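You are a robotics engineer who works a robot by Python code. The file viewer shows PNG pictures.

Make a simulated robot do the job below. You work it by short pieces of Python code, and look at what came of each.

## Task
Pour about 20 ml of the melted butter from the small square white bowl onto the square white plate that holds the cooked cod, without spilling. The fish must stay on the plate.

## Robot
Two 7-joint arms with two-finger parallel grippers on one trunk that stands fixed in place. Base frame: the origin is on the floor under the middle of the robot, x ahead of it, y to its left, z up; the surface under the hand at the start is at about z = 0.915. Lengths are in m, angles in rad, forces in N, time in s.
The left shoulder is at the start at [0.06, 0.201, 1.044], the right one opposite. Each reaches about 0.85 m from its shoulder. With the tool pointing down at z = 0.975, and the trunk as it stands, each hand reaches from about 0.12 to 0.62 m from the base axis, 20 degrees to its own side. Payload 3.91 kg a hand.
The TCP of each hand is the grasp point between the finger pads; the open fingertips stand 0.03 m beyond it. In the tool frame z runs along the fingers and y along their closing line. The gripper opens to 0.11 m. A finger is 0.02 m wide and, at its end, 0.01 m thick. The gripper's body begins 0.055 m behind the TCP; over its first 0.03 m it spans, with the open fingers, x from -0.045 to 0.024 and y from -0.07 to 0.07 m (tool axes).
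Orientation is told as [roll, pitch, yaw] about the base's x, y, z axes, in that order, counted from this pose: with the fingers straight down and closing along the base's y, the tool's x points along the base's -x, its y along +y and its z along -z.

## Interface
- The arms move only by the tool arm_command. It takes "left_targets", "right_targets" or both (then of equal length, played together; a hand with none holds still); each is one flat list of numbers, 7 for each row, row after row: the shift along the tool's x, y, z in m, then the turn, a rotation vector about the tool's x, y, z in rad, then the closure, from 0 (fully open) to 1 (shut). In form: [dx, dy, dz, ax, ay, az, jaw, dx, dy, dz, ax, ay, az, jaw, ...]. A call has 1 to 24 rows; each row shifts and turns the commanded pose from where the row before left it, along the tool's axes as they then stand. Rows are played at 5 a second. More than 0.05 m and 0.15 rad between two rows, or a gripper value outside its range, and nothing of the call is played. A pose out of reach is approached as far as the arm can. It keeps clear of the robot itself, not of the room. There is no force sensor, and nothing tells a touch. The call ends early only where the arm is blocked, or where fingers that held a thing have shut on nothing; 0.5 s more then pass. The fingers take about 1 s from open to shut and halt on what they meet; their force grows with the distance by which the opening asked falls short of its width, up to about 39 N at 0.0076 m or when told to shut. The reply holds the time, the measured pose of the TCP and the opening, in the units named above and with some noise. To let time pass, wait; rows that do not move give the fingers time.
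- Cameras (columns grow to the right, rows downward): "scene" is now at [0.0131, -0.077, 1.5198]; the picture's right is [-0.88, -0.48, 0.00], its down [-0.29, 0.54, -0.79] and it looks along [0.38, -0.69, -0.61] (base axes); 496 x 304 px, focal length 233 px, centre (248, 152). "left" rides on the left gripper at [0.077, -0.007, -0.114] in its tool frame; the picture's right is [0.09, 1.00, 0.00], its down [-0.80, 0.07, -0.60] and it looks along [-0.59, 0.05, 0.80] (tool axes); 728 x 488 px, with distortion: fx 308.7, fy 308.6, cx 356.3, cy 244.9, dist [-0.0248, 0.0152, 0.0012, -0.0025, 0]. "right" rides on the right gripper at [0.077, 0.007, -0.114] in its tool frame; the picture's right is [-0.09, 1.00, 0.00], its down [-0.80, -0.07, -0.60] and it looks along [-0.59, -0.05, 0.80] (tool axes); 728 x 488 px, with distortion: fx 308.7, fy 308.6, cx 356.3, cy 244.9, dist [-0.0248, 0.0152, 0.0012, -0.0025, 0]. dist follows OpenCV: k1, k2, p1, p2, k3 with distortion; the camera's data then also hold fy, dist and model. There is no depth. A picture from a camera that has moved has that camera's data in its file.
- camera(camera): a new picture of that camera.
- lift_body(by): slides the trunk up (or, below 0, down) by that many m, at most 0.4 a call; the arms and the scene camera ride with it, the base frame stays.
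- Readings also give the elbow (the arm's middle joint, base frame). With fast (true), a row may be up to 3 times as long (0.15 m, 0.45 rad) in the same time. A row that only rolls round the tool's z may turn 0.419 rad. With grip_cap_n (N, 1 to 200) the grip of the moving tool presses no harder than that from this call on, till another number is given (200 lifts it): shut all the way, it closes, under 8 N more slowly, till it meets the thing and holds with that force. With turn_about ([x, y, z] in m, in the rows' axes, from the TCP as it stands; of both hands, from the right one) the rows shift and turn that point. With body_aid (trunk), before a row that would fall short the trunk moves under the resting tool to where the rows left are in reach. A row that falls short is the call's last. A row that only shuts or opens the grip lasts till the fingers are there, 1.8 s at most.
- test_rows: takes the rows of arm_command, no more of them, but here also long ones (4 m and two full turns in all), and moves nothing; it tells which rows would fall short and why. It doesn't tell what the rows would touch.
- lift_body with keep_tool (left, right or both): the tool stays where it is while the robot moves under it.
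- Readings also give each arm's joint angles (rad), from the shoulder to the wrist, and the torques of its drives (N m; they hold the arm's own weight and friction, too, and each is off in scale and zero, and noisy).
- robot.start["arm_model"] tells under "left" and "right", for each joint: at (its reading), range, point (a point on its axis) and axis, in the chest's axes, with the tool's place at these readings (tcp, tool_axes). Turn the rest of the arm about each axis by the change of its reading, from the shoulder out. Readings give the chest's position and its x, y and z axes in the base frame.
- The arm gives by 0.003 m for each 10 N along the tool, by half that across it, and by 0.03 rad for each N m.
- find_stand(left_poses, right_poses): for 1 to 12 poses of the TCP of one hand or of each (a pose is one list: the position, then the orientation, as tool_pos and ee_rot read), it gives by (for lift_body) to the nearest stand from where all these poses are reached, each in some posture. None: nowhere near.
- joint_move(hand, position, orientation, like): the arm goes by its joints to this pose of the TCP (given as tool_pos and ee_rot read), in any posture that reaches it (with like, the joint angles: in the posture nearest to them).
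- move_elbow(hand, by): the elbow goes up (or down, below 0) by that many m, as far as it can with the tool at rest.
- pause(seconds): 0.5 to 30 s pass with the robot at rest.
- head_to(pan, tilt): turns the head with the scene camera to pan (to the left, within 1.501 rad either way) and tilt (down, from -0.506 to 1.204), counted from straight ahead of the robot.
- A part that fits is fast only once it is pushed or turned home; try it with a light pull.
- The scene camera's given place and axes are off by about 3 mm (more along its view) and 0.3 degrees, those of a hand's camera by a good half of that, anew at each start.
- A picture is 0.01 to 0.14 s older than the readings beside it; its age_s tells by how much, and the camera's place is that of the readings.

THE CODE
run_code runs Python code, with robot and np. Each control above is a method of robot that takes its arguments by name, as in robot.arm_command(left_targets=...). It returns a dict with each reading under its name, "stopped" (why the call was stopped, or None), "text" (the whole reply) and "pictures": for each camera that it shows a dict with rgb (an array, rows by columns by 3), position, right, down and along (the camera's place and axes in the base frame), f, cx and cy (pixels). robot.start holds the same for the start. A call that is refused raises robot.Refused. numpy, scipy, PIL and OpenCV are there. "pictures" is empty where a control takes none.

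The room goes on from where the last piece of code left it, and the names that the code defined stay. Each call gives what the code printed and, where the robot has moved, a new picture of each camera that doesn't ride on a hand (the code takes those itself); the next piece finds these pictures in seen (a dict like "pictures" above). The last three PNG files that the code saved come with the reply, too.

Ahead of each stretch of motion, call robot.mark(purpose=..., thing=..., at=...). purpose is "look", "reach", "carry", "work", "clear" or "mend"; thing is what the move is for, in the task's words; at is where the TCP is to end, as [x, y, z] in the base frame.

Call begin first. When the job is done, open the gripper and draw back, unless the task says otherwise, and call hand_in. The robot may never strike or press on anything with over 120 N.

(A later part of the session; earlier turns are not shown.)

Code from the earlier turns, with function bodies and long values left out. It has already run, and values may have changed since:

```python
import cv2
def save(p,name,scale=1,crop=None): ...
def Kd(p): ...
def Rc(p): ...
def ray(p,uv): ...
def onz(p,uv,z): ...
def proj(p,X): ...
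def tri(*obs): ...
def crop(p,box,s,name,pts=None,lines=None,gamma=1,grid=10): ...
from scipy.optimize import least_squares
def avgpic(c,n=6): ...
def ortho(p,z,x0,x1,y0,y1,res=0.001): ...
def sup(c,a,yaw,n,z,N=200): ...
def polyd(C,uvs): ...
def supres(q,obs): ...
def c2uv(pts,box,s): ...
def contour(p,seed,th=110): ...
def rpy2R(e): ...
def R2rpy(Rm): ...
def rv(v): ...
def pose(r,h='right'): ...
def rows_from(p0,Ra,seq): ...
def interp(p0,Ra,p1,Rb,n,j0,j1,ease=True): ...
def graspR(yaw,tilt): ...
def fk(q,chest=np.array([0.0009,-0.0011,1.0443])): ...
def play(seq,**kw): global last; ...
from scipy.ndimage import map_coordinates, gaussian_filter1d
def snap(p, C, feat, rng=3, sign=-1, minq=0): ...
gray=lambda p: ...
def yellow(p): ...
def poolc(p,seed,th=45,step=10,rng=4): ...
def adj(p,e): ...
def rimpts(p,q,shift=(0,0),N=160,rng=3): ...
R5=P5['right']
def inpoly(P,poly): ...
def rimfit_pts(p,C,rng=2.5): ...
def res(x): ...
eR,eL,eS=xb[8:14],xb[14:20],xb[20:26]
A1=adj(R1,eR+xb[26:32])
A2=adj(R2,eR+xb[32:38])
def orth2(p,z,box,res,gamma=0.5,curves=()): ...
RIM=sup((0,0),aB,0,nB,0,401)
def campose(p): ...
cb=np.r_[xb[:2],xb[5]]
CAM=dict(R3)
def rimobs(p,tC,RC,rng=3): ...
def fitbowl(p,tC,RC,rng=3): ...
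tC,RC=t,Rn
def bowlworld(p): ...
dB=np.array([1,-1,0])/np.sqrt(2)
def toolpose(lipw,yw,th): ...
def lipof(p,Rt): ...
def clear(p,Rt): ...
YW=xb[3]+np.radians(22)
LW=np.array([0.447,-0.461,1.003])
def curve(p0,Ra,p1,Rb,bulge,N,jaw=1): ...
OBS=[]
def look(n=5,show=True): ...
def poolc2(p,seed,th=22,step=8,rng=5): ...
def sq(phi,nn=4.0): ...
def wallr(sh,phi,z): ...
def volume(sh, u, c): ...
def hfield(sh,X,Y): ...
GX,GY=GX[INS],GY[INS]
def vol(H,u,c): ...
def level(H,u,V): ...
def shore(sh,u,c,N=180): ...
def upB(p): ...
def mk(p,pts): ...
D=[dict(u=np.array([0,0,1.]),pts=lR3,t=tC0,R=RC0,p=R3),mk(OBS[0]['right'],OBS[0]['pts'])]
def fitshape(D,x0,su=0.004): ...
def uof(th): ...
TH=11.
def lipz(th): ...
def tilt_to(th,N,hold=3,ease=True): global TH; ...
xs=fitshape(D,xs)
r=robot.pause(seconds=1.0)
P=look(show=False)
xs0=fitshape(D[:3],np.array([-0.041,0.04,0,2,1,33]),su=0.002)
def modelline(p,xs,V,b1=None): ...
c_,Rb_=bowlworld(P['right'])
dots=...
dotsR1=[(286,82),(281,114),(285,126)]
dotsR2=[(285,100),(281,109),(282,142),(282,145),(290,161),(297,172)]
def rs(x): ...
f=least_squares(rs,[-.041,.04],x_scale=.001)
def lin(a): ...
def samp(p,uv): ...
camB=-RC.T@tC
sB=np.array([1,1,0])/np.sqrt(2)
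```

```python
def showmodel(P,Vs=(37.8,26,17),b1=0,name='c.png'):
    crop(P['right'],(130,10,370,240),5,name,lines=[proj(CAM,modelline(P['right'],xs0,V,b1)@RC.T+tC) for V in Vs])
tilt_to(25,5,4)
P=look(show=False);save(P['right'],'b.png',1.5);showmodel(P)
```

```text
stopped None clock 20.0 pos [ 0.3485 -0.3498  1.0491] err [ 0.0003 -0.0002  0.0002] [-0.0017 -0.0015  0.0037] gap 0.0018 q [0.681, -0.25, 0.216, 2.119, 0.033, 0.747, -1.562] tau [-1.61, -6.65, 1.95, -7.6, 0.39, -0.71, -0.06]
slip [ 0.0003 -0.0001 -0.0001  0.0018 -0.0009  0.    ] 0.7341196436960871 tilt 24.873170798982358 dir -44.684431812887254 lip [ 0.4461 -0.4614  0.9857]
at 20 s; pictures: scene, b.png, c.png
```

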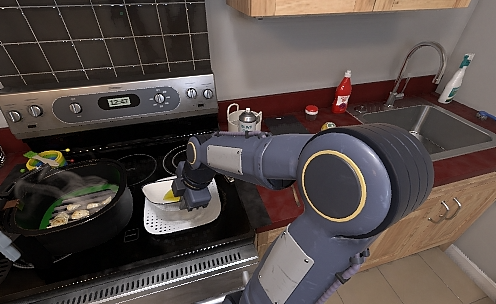

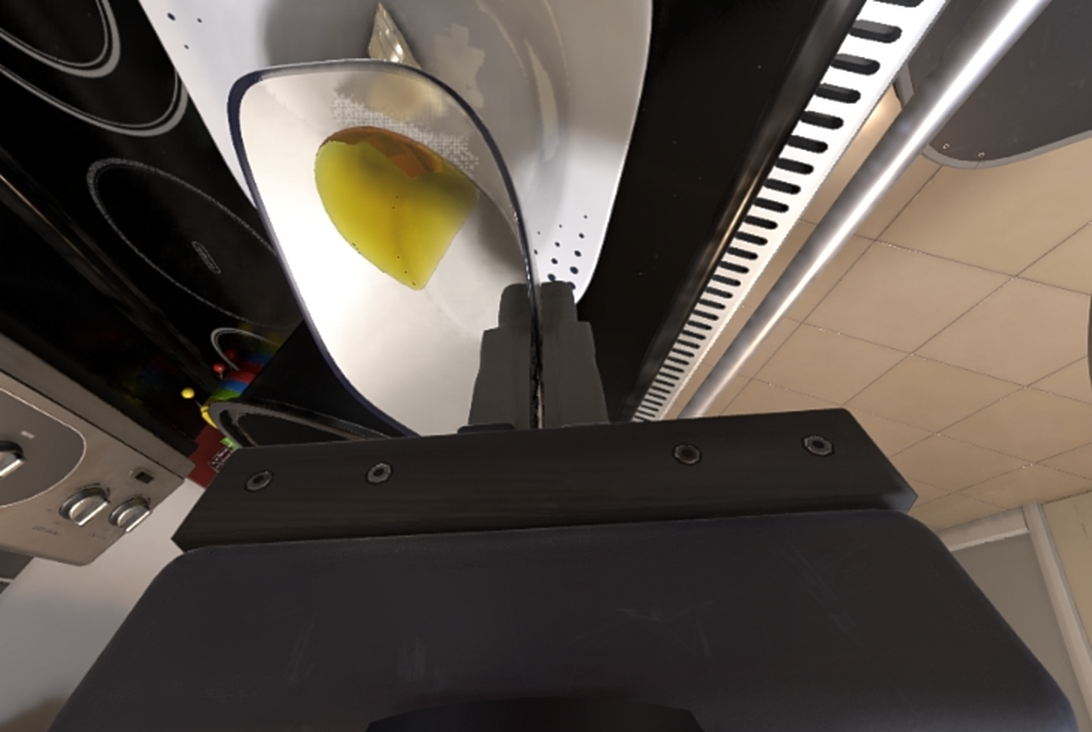

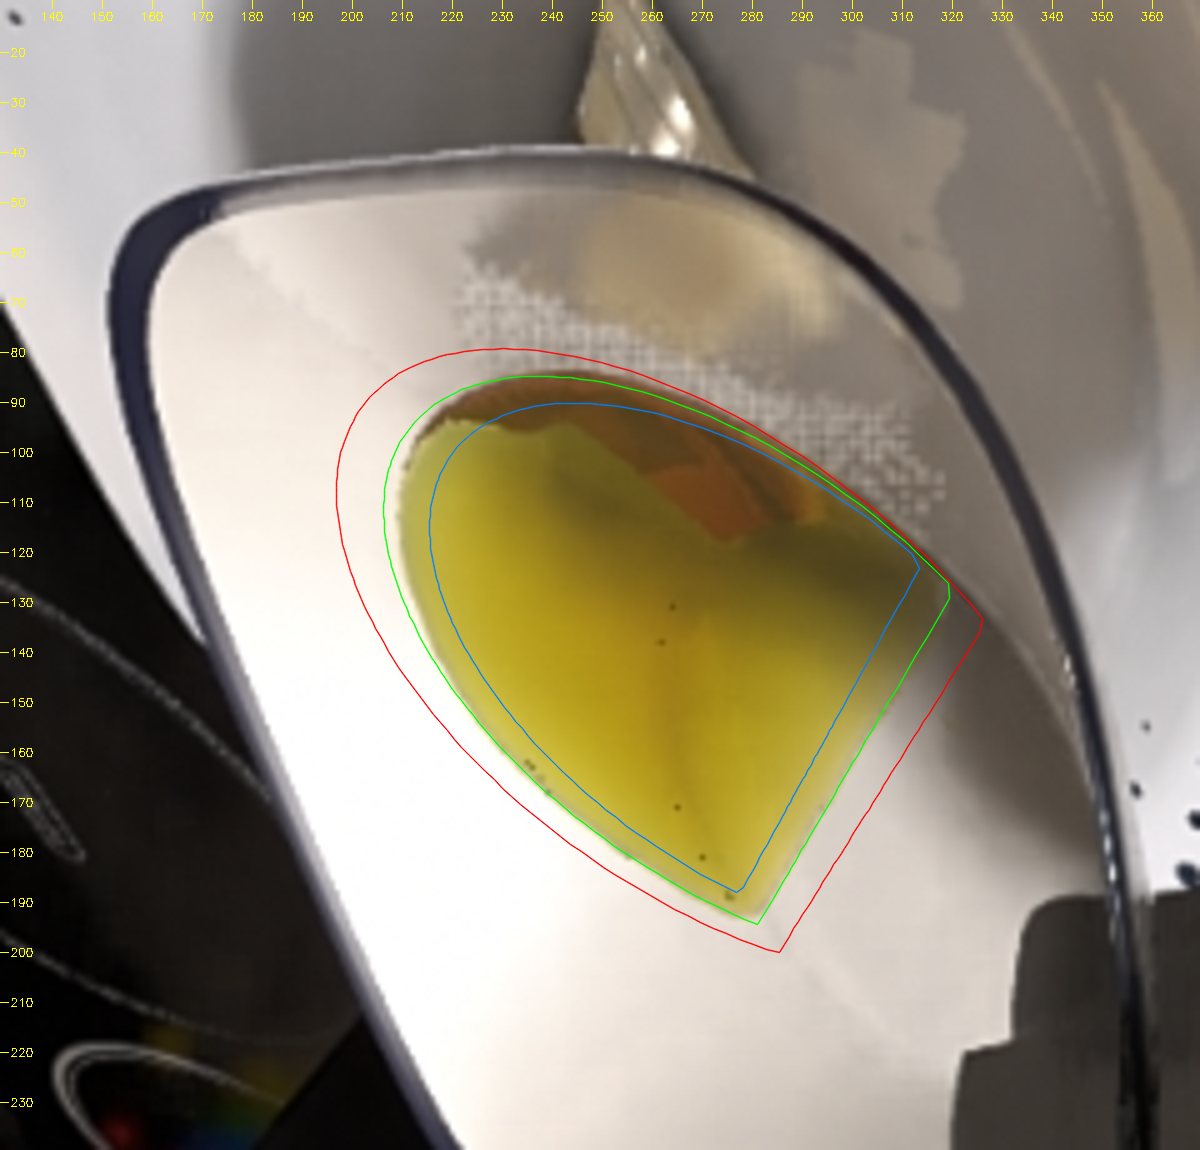

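```python
tilt_to(29,5,5)
P=look(show=False);showmodel(P)
```

```text
stopped None clock 22.1 pos [ 0.3481 -0.3546  1.0542] err [-0.0016 -0.0005 -0.0013] [-0.005   0.0067 -0.0043] gap 0.0018 q [0.675, -0.222, 0.187, 2.058, 0.075, 0.834, -1.58] tau [-1.82, -7.3, 2.13, -7.39, 0.44, -0.6, -0.05]
slip [ 0.0005 -0.0007  0.0002  0.0048  0.0027  0.0011] 0.6208220690303786 tilt 28.97522962324309 dir -44.03431748904402 lip [ 0.4444 -0.4614  0.982 ]
at 22 s; pictures: scene, c.png
```

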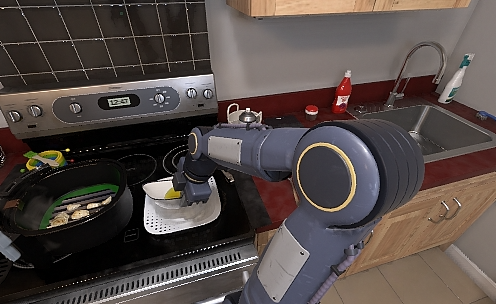

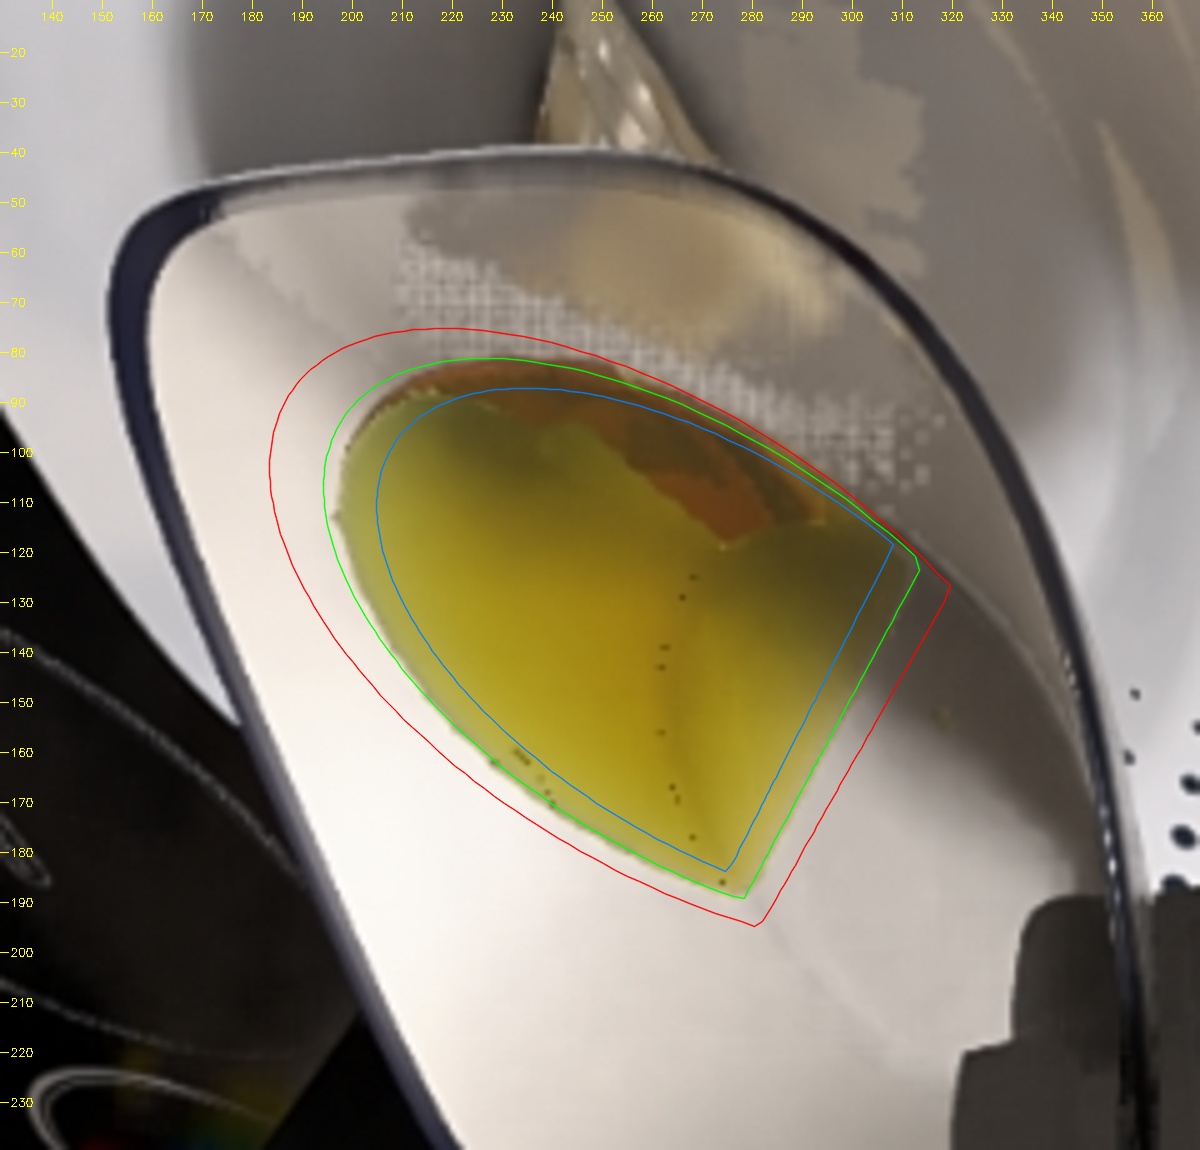

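```python
tilt_to(32,5,5)
P=look(show=False);showmodel(P)
```

```text
stopped None clock 24.2 pos [ 0.3513 -0.3587  1.0599] err [ 0.0003 -0.0009 -0.0003] [0.0001 0.003  0.0034] gap 0.0018 q [0.67, -0.199, 0.154, 2.012, 0.12, 0.901, -1.618] tau [-1.84, -7.64, 2.03, -7.29, 0.55, -0.49, -0.08]
slip [ 0.0004  0.0001  0.0003  0.0039  0.0026 -0.0072] 0.6381495091208687 tilt 31.85760973017233 dir -44.54110827891345 lip [ 0.446  -0.4621  0.9801]
at 24 s; pictures: scene, c.png
```

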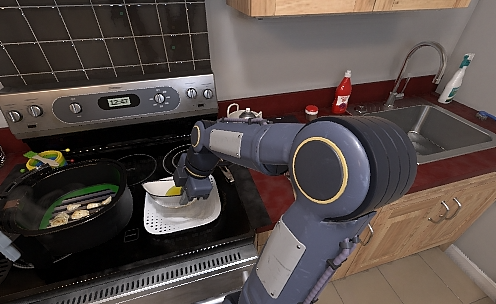

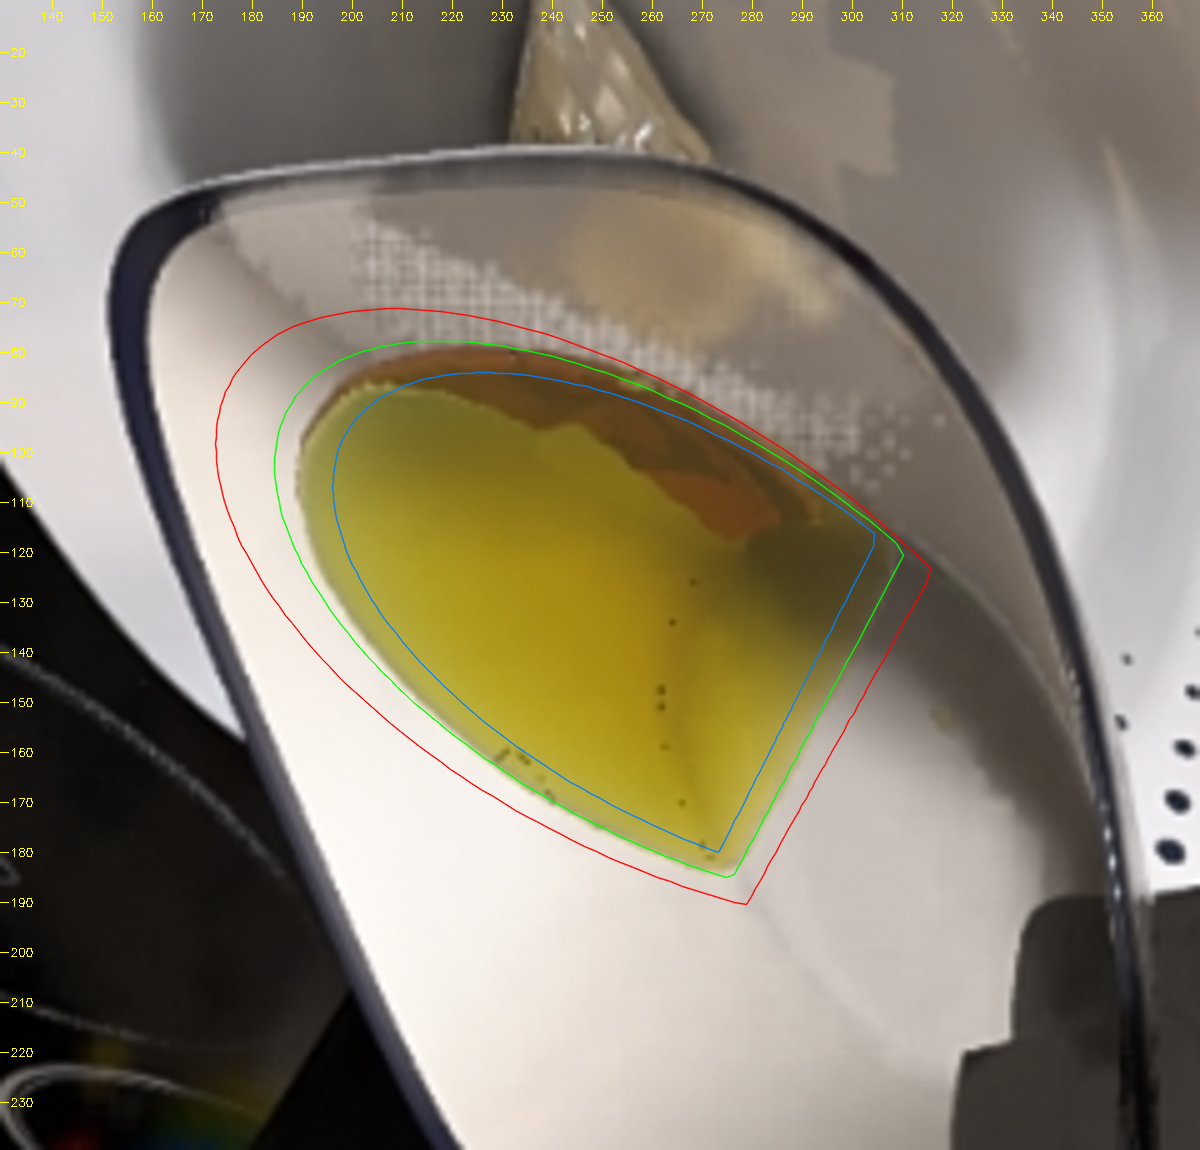

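```python
def outline(p,seed=(250,135),th=60):
    a=p['rgb'].astype(float)+3;ft=(a[...,0]*0.5+a[...,1]*0.5-a[...,2])/(a[...,0]*0.5+a[...,1]*0.5)*255
    g=cv2.resize(ft.astype(np.float32),None,fx=4,fy=4,interpolation=cv2.INTER_CUBIC)
    k=cv2.morphologyEx((g>th).astype(np.uint8),cv2.MORPH_OPEN,np.ones((9,9),np.uint8))
    rimm=np.zeros_like(k);cv2.fillPoly(rimm,[((proj(CAM,RIM@RC.T+tC)+0.5)*4).astype(np.int32)],1);k&=rimm
    n_,lab=cv2.connectedComponents(k);k=(lab==lab[int(seed[1]*4),int(seed[0]*4)]).astype(np.uint8)
    c=max(cv2.findContours(k,cv2.RETR_EXTERNAL,cv2.CHAIN_APPROX_NONE)[0],key=len)[:,0]
    return ((c+0.5)/4-0.5)[::8],k.sum()/16
sh0=xs0[:5].copy();sh0[4]=0;H0=hfield(sh0,GX,GY)
CAMB=dict(CAM);CAMB['position']=camB;CAMB['right'],CAMB['down'],CAMB['along']=RC
def measure(P):
    p=P['right'];c,A=outline(p);u=upB(p)
    Xf=np.array([onz(CAMB,q,sh0[0]) for q in c]);k=(np.hypot(Xf[:,0],Xf[:,1])<0.036)&(Xf@sB>-0.008)&(Xf@sB<0.022)
    cf=np.median(Xf[k]@u) if k.any() else np.nan
    f=least_squares(lambda x:polyd(proj(CAMB,shore(sh0,u,x[0])),c),[level(H0,u,20)],x_scale=.001,diff_step=1e-3,loss='soft_l1')
    print('tilt %.2f area %.0f  floor shore s=%.1f level %.2f V=%.1f (+2.9mm %.1f) | all level %.2f V=%.1f (+2.9mm %.1f)'%(np.degrees(np.arccos(u[2])),A,np.median(Xf[k]@dB)*1000,cf*1000,vol(H0,u,cf),vol(H0,u,cf+.0029),f.x[0]*1000,vol(H0,u,f.x[0]),vol(H0,u,f.x[0]+.0029)))
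for P in OBS[2:]:measure(P)
tilt_to(34.5,5,6)
P=look(show=False);showmodel(P);measure(P)
```

```text
tilt 20.96 area 7904  floor shore s=1.7 level -39.05 V=27.6 (+2.9mm 43.7) | all level -39.34 V=26.2 (+2.9mm 41.9)
tilt 24.87 area 7848  floor shore s=8.0 level -40.72 V=25.3 (+2.9mm 40.5) | all level -40.74 V=25.2 (+2.9mm 40.4)
tilt 28.98 area 8219  floor shore s=12.0 level -41.88 V=26.5 (+2.9mm 42.1) | all level -42.09 V=25.4 (+2.9mm 40.8)
tilt 31.86 area 8354  floor shore s=15.2 level -43.02 V=26.1 (+2.9mm 42.0) | all level -43.46 V=24.1 (+2.9mm 39.3)
stopped None clock 26.5 pos [ 0.3509 -0.3618  1.0649] err [-0.0012 -0.0007 -0.0002] [-0.0036 -0.0017  0.0027] gap 0.0018 q [0.668, -0.185, 0.134, 1.976, 0.147, 0.955, -1.634] tau [-1.93, -7.89, 2.01, -7.26, 0.59, -0.39, -0.04]
slip [ 0.0003  0.0002  0.0001  0.0021  0.0012 -0.005 ] 0.6087750377533695 tilt 34.32687638885953 dir -44.736013946858044 lip [ 0.4461 -0.461   0.9814]
tilt 34.33 area 8668  floor shore s=17.1 level -43.64 V=28.0 (+2.9mm 44.8) | all level -44.60 V=23.4 (+2.9mm 38.7)
at 27 s; pictures: scene, c.png
```

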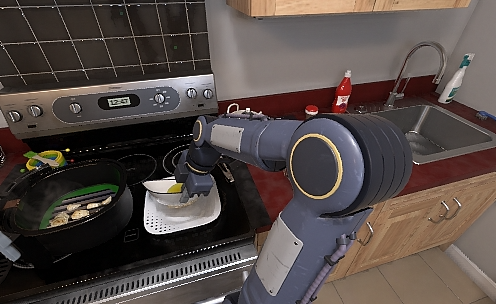

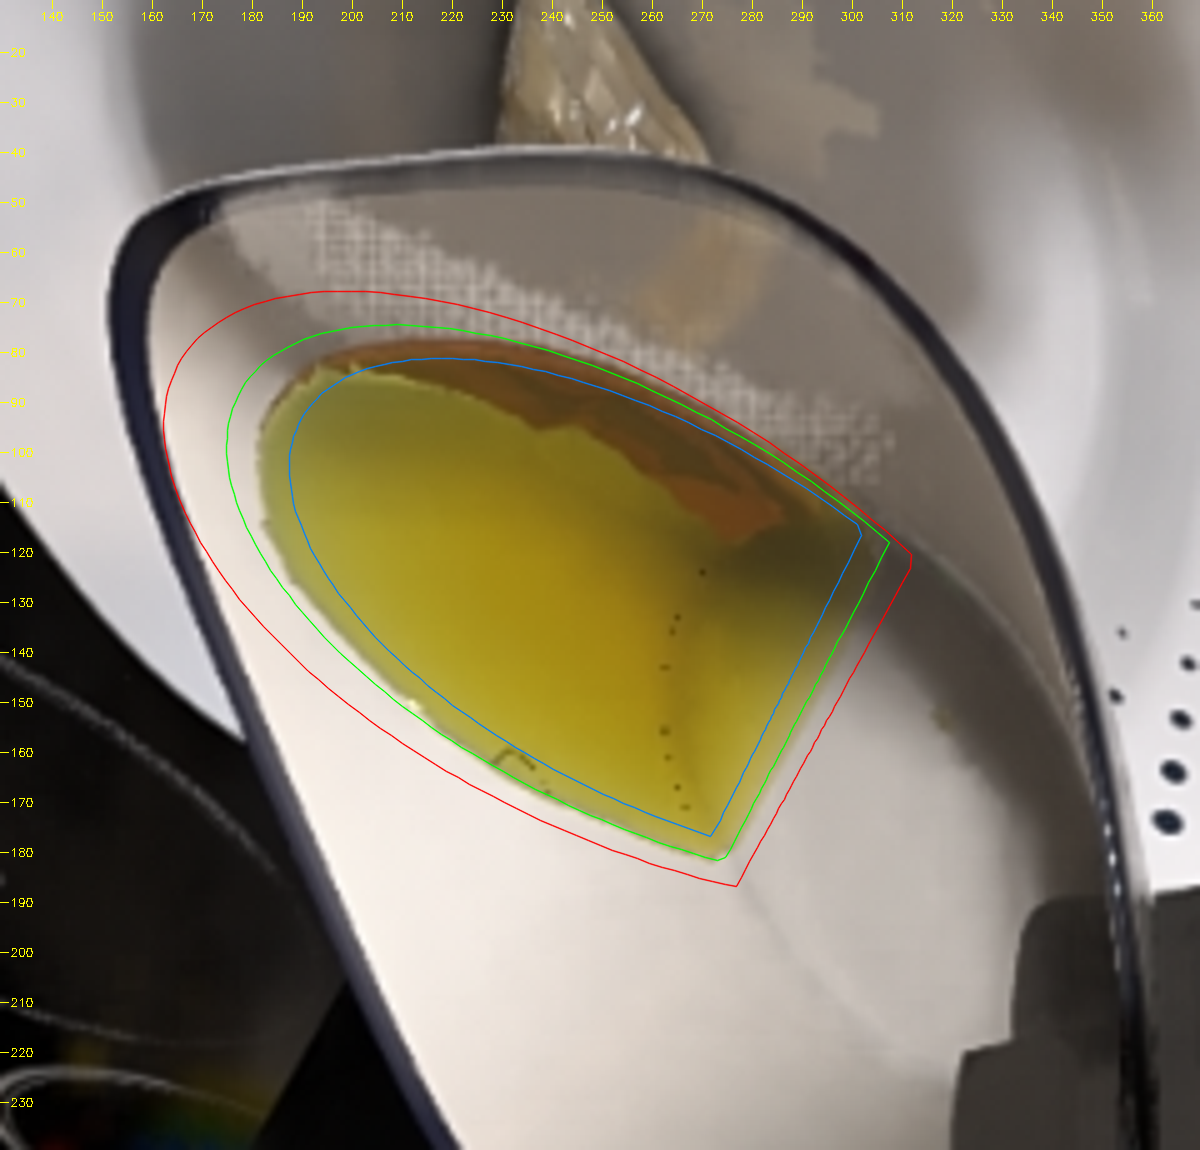

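```python
tilt_to(37,5,6)
P=look(show=False);showmodel(P);measure(P)
```

```text
stopped None clock 28.8 pos [ 0.353  -0.3641  1.0698] err [-0.0003  0.0006 -0.0001] [-0.0051  0.0056 -0.005 ] gap 0.0018 q [0.672, -0.166, 0.122, 1.936, 0.166, 1.011, -1.63] tau [-2.18, -8.36, 2.23, -7.41, 0.66, -0.35, -0.05]
slip [ 0.0003  0.0001  0.0001  0.0022  0.001  -0.0039] 0.548948399954048 tilt 36.86748848949656 dir -44.12106883251146 lip [ 0.4443 -0.4605  0.9794]
tilt 36.87 area 9256  floor shore s=19.6 level -44.78 V=27.8 (+2.9mm 45.1) | all level -45.63 V=23.6 (+2.9mm 39.6)
at 29 s; pictures: scene, c.png
```

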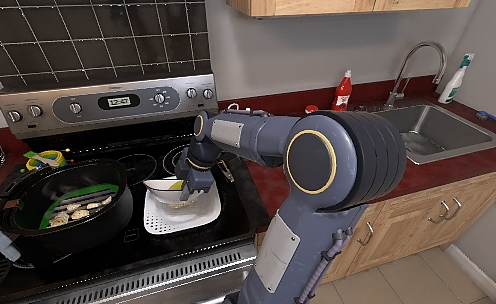

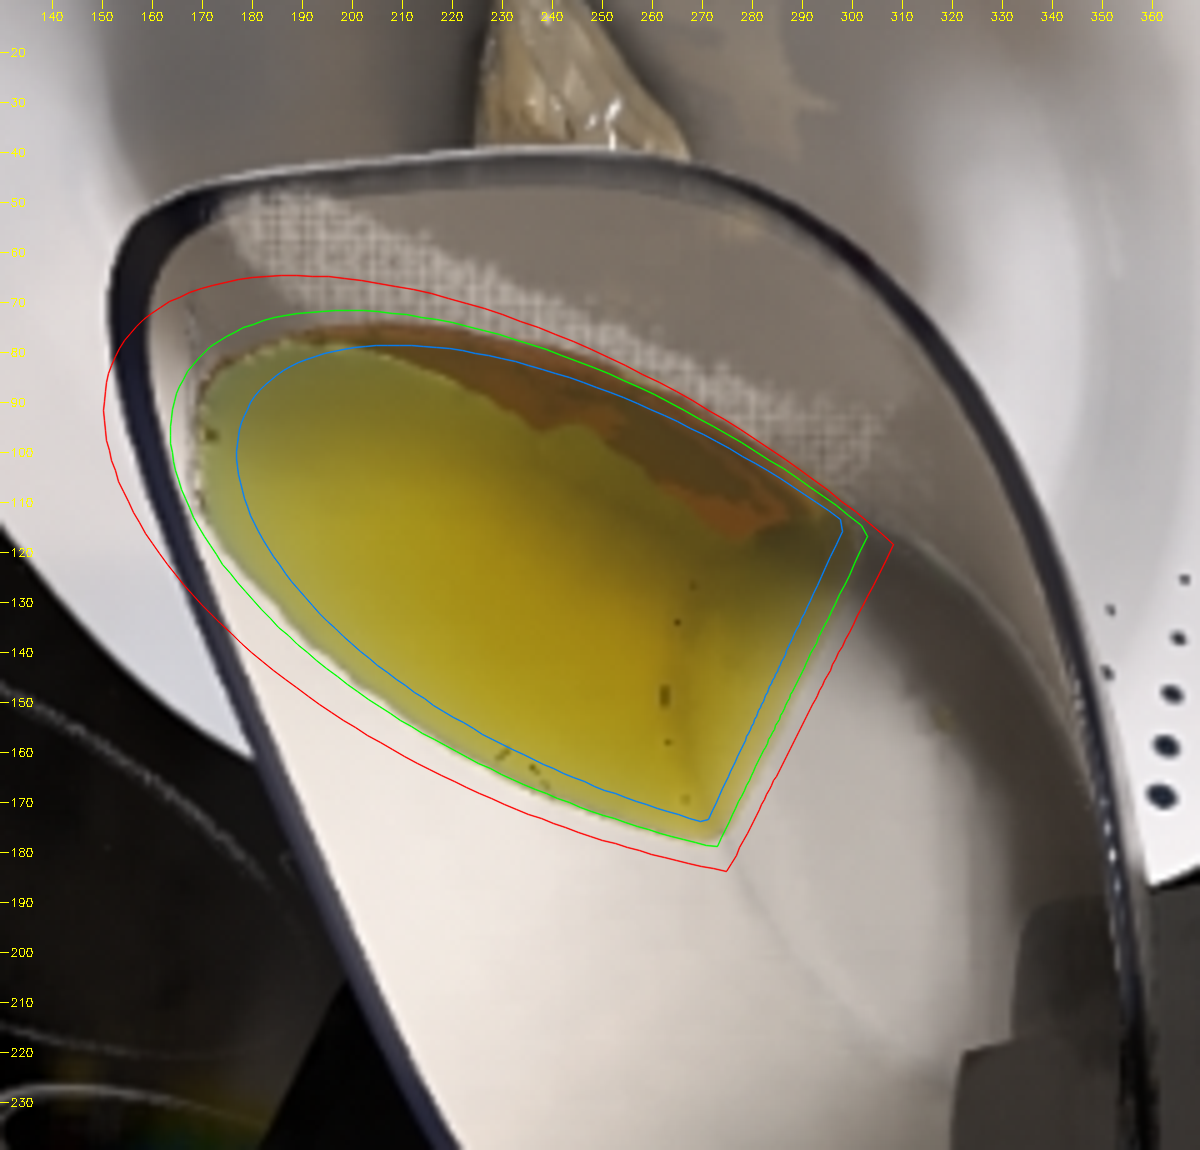

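```python
print(proj(CAMB,dB*0.078))
for dl in (0.002,0.003,0.004,0.005): print(dl,[(th,round(float(vol(H0,uof(th),uof(th)@(dB*.078)+dl)),1)) for th in range(36,47)])
def lipz(th): return LW+np.array([0.005,-0.005,0])*np.clip((th-37)/2,0,1)+[0,0,np.interp(th,[0,11,18,25,32,37,39],[0.011,0,-.008,-.016,-.021,-.02225,-.025])]
tilt_to(39,5,2)
for i in range(2):
    r=robot.camera(camera='right');p=r['pictures']['right'];measure({'right':p});showmodel({'right':p},name='ab'[i]+'.png');robot.pause(seconds=0.5)
P=look(show=False);showmodel(P);measure(P)
```

```text
[[174.7309  97.8037]]
0.002 [(36, 30.7), (37, 27.3), (38, 24.2), (39, 21.3), (40, 18.7), (41, 16.3), (42, 14.1), (43, 12.0), (44, 10.2), (45, 8.5), (46, 7.1)]
0.003 [(36, 36.4), (37, 32.7), (38, 29.4), (39, 26.3), (40, 23.4), (41, 20.7), (42, 18.3), (43, 16.1), (44, 14.1), (45, 12.2), (46, 10.6)]
0.004 [(36, 42.6), (37, 38.7), (38, 35.1), (39, 31.7), (40, 28.6), (41, 25.8), (42, 23.1), (43, 20.8), (44, 18.6), (45, 16.6), (46, 14.8)]
0.005 [(36, 49.3), (37, 45.1), (38, 41.3), (39, 37.7), (40, 34.4), (41, 31.4), (42, 28.6), (43, 26.1), (44, 23.7), (45, 21.6), (46, 19.8)]
stopped None clock 30.3 pos [ 0.3585 -0.3737  1.0716] err [-0.0009 -0.001   0.0003] [-0.0049  0.0029 -0.0041] gap 0.0018 q [0.675, -0.126, 0.101, 1.885, 0.188, 1.049, -1.651] tau [-2.29, -8.32, 2.33, -7.36, 0.63, -0.3, -0.02]
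tilt 38.82 area 9120  floor shore s=22.6 level -46.32 V=24.7 (+2.9mm 41.5) | all level -46.97 V=21.5 (+2.9mm 37.3)
tilt 38.82 area 8724  floor shore s=23.7 level -46.96 V=21.6 (+2.9mm 37.3) | all level -47.29 V=20.1 (+2.9mm 35.3)
slip [ 0.0003  0.      0.0001  0.0024  0.0009 -0.0036] 0.5795764569026225 tilt 38.81013206541541 dir -44.477212706960294 lip [ 0.4502 -0.4672  0.976 ]
tilt 38.81 area 8093  floor shore s=24.4 level -47.43 V=19.4 (+2.9mm 34.4) | all level -47.85 V=17.6 (+2.9mm 32.0)
at 37 s; pictures: scene, a.png, b.png, c.png
```

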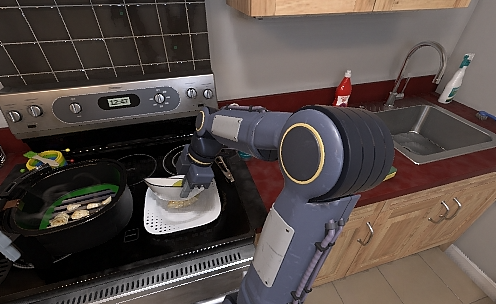

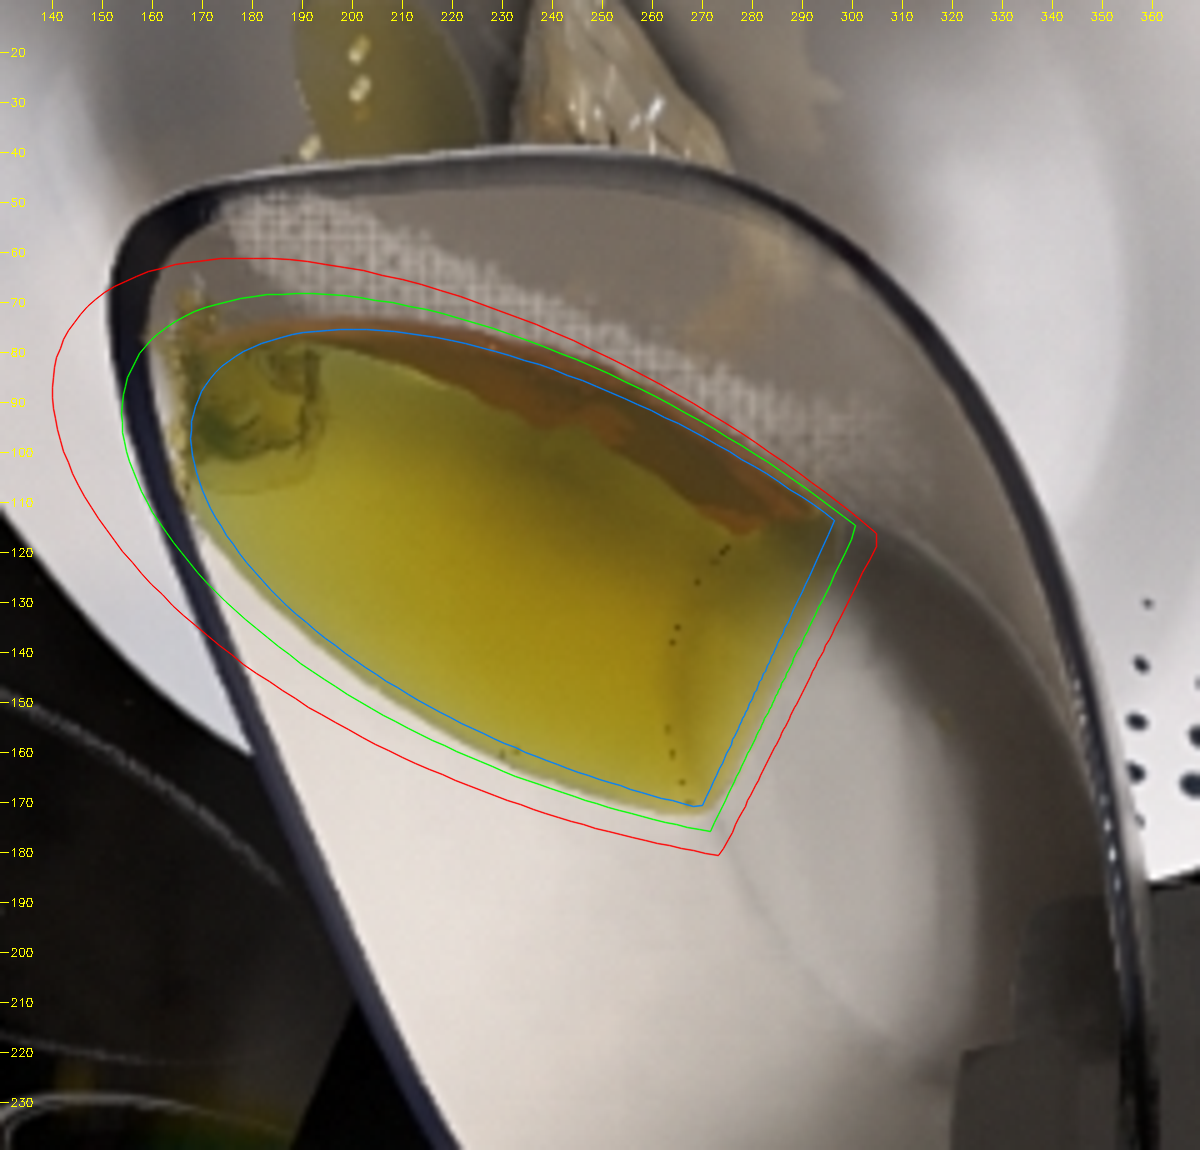

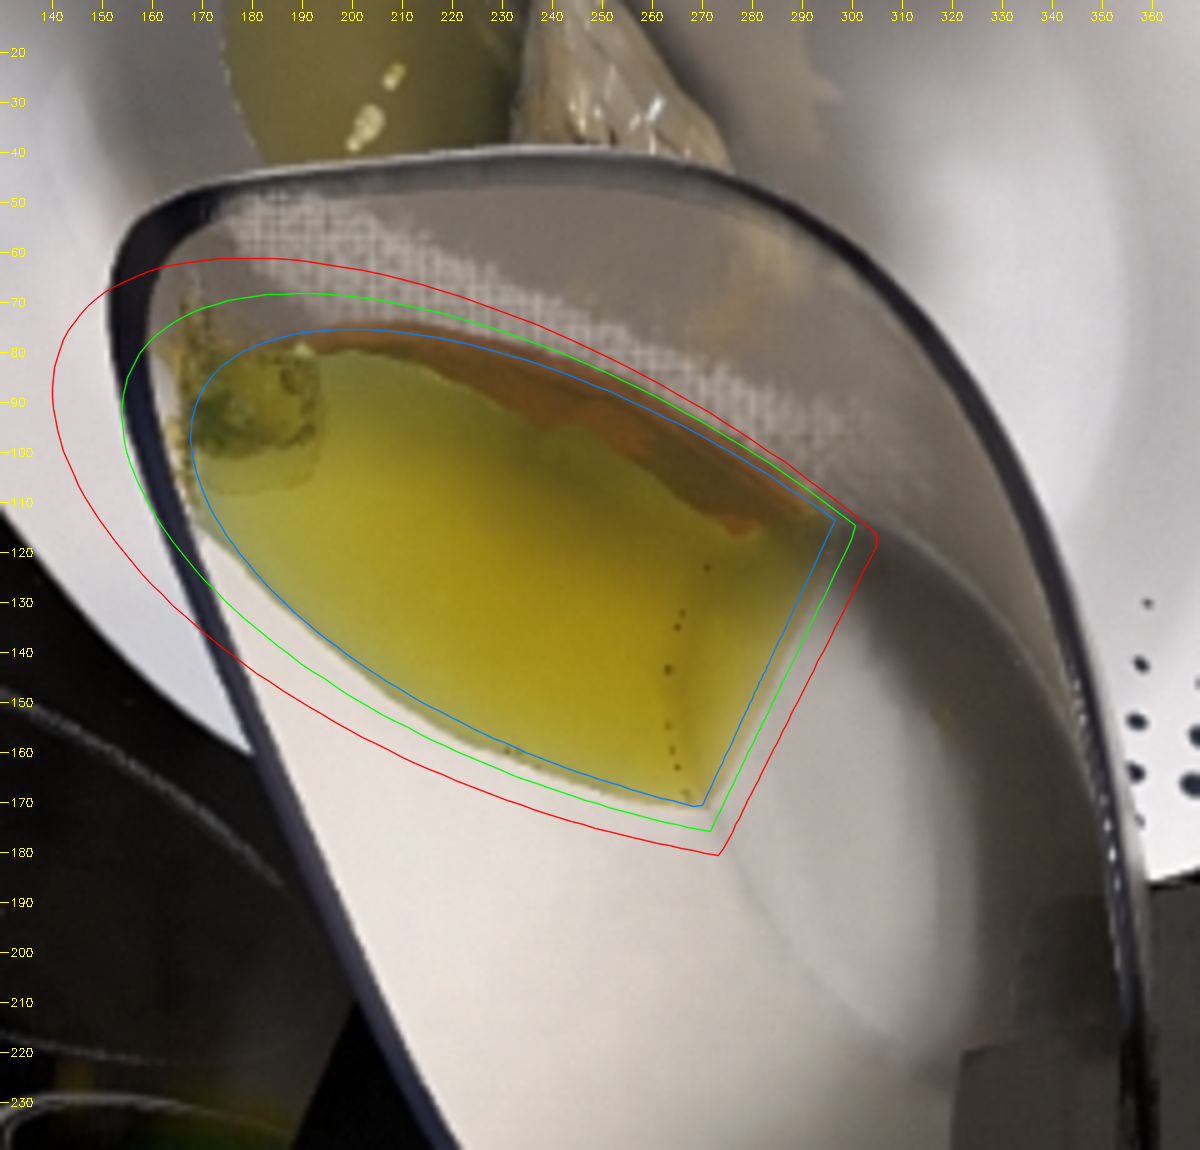

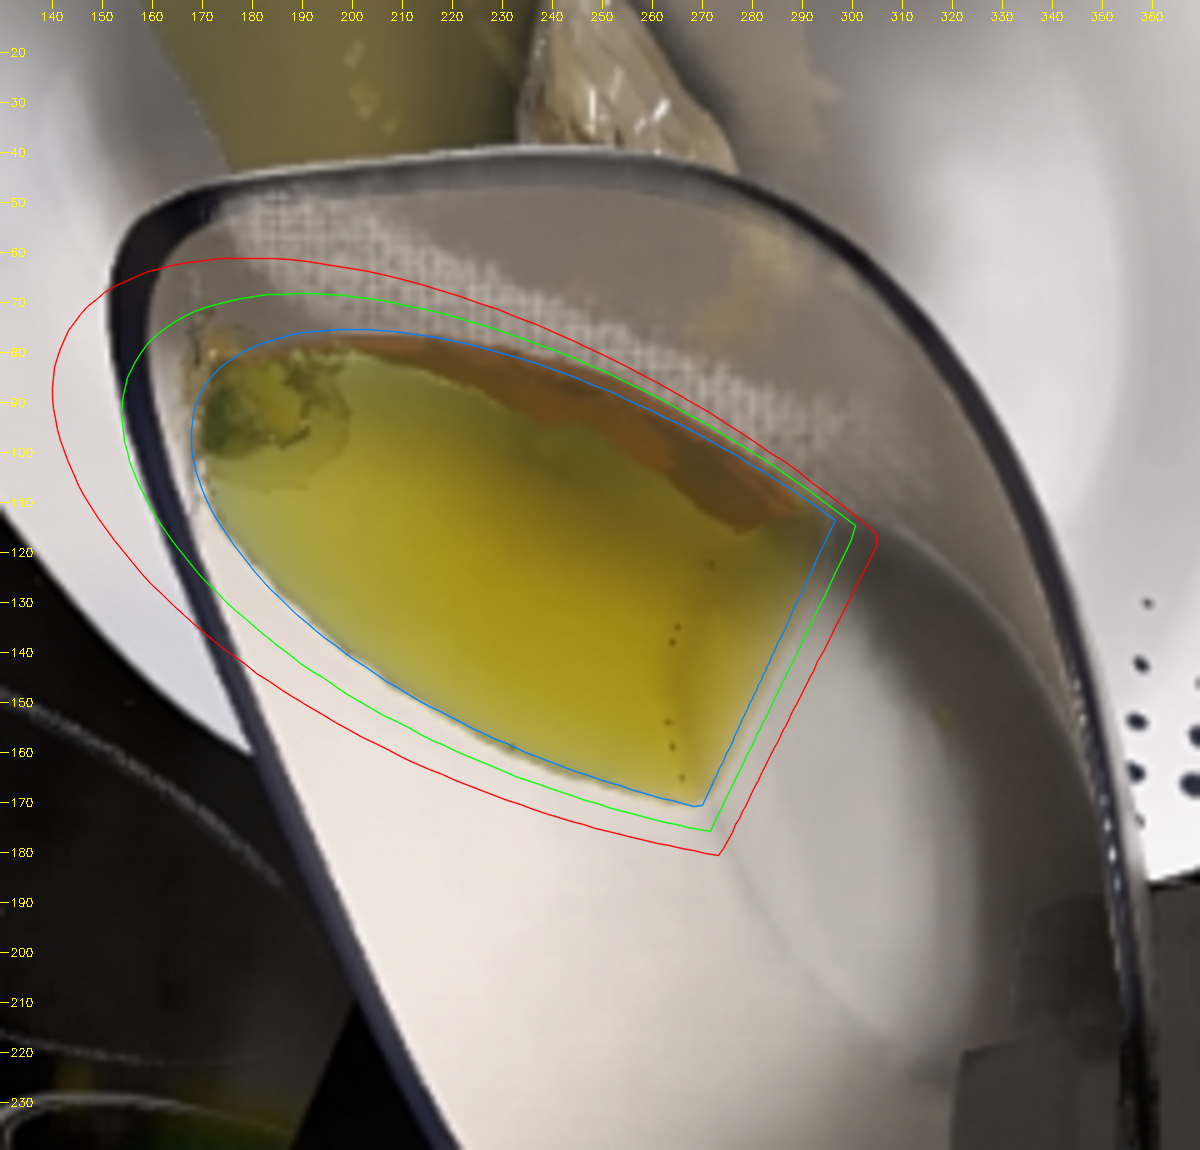

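```python
def measure(P):
    p=P['right'];c,A=outline(p);u=upB(p);c=c[c[:,0]>195]
    Xf=np.array([onz(CAMB,q,sh0[0]) for q in c]);k=(np.hypot(Xf[:,0],Xf[:,1])<0.038)&(Xf@sB>-0.008)&(Xf@sB<0.016)
    cf=np.median(Xf[k]@u) if k.any() else np.nan
    f=least_squares(lambda x:polyd(proj(CAMB,shore(sh0,u,x[0],90)),c),[level(H0,u,15)],x_scale=.001,diff_step=1e-3,loss='soft_l1',max_nfev=8)
    print('tilt %.2f area %.0f  floor shore s=%.1f level %.2f V=%.1f (cal %.1f) | all level %.2f V=%.1f (cal %.1f)'%(np.degrees(np.arccos(u[2])),A,np.median(Xf[k]@dB)*1000,cf*1000,vol(H0,u,cf),vol(H0,u,cf+.0018),f.x[0]*1000,vol(H0,u,f.x[0]),vol(H0,u,f.x[0]+.0025)))
measure({'right':robot.camera(camera='right')['pictures']['right']})
tilt_to(41,4,8)
P=look(n=2,show=False);showmodel(P,(26,17,8));measure(P)
measure(OBS[-3])
save(P['right'],'b.png',1.5)
```

```text
tilt 38.81 area 8074  floor shore s=24.6 level -47.53 V=19.0 (cal 27.7) | all level -47.72 V=18.2 (cal 30.5)
stopped None clock 39.2 pos [ 0.3595 -0.3764  1.0749] err [-0.001  -0.0006 -0.0005] [-0.0061  0.0047 -0.003 ] gap 0.0018 q [0.677, -0.108, 0.091, 1.852, 0.206, 1.093, -1.655] tau [-2.12, -8.84, 2.34, -7.3, 0.73, -0.23, -0.06]
slip [ 0.0002  0.      0.0001  0.0021  0.0005 -0.0031] 0.5348500964560253 tilt 40.641388313778684 dir -44.416147962114096 lip [ 0.4505 -0.4668  0.9765]
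tilt 40.64 area 7339  floor shore s=27.6 level -49.28 V=15.2 (cal 23.3) | all level -49.55 V=14.1 (cal 25.5)
tilt 36.87 area 9256  floor shore s=19.6 level -44.77 V=27.9 (cal 38.1) | all level -45.12 V=26.1 (cal 40.3)
at 42 s; pictures: scene, c.png, b.png
```

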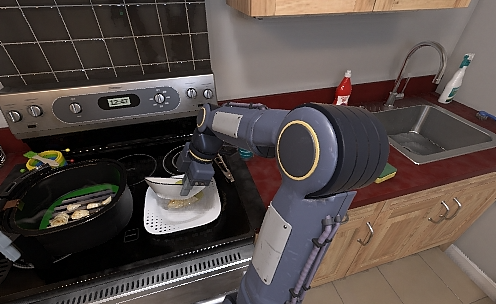

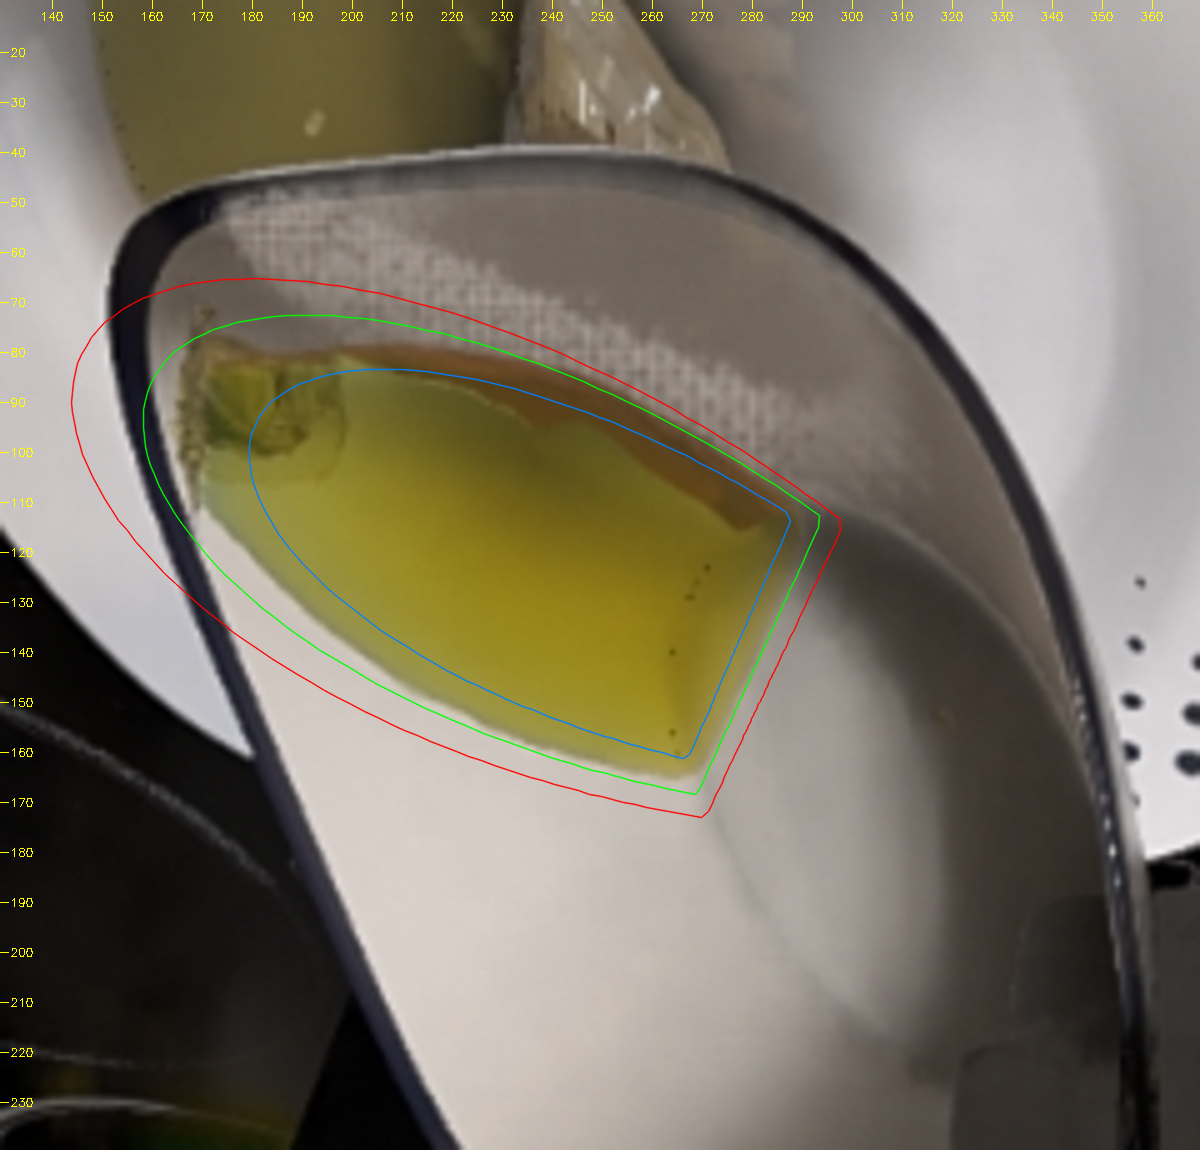

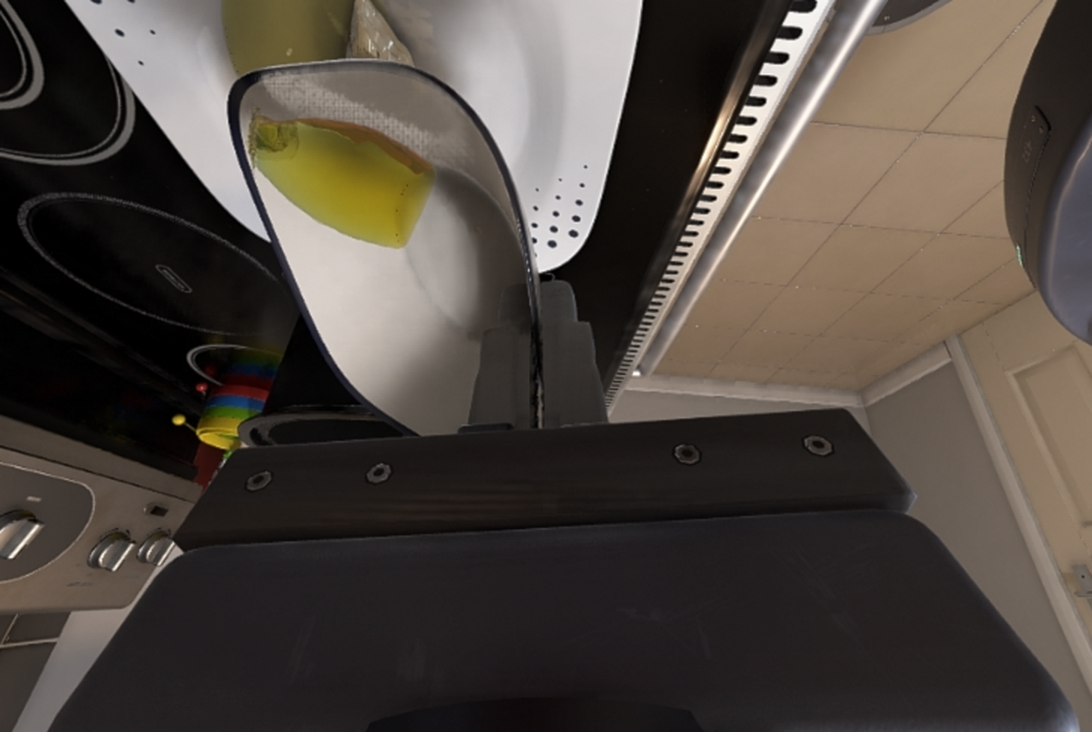

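```python
measure({'right':robot.camera(camera='right')['pictures']['right']})
tilt_to(42.7,4,10)
P=look(n=2,show=False);showmodel(P,(26,17,8));measure(P)
measure({'right':robot.camera(camera='right')['pictures']['right']})
crop(P['left'],(0,0,200,250),4,'a.png',grid=20);crop(P['scene'],(130,160,240,245),9,'b.png')
```

```text
tilt 40.64 area 7233  floor shore s=27.8 level -49.36 V=14.8 (cal 22.8) | all level -49.62 V=13.8 (cal 25.1)
stopped None clock 45.5 pos [ 0.3611 -0.3794  1.0776] err [-0.0003 -0.0008 -0.0012] [-0.0037  0.0021 -0.005 ] gap 0.0018 q [0.681, -0.091, 0.079, 1.822, 0.227, 1.133, -1.662] tau [-2.17, -9.17, 2.15, -7.19, 0.76, -0.18, -0.04]
slip [ 0.0003 -0.      0.0001  0.0027  0.0009 -0.0041] 0.5861838989834687 tilt 42.6741367865245 dir -44.56782501649959 lip [ 0.4501 -0.4671  0.9754]
tilt 42.67 area 6365  floor shore s=31.1 level -51.35 V=10.9 (cal 18.3) | all level -51.64 V=9.9 (cal 20.2)
tilt 42.67 area 6245  floor shore s=31.2 level -51.42 V=10.7 (cal 17.9) | all level -51.74 V=9.6 (cal 19.7)
at 50 s; pictures: scene, c.png, a.png, b.png
```

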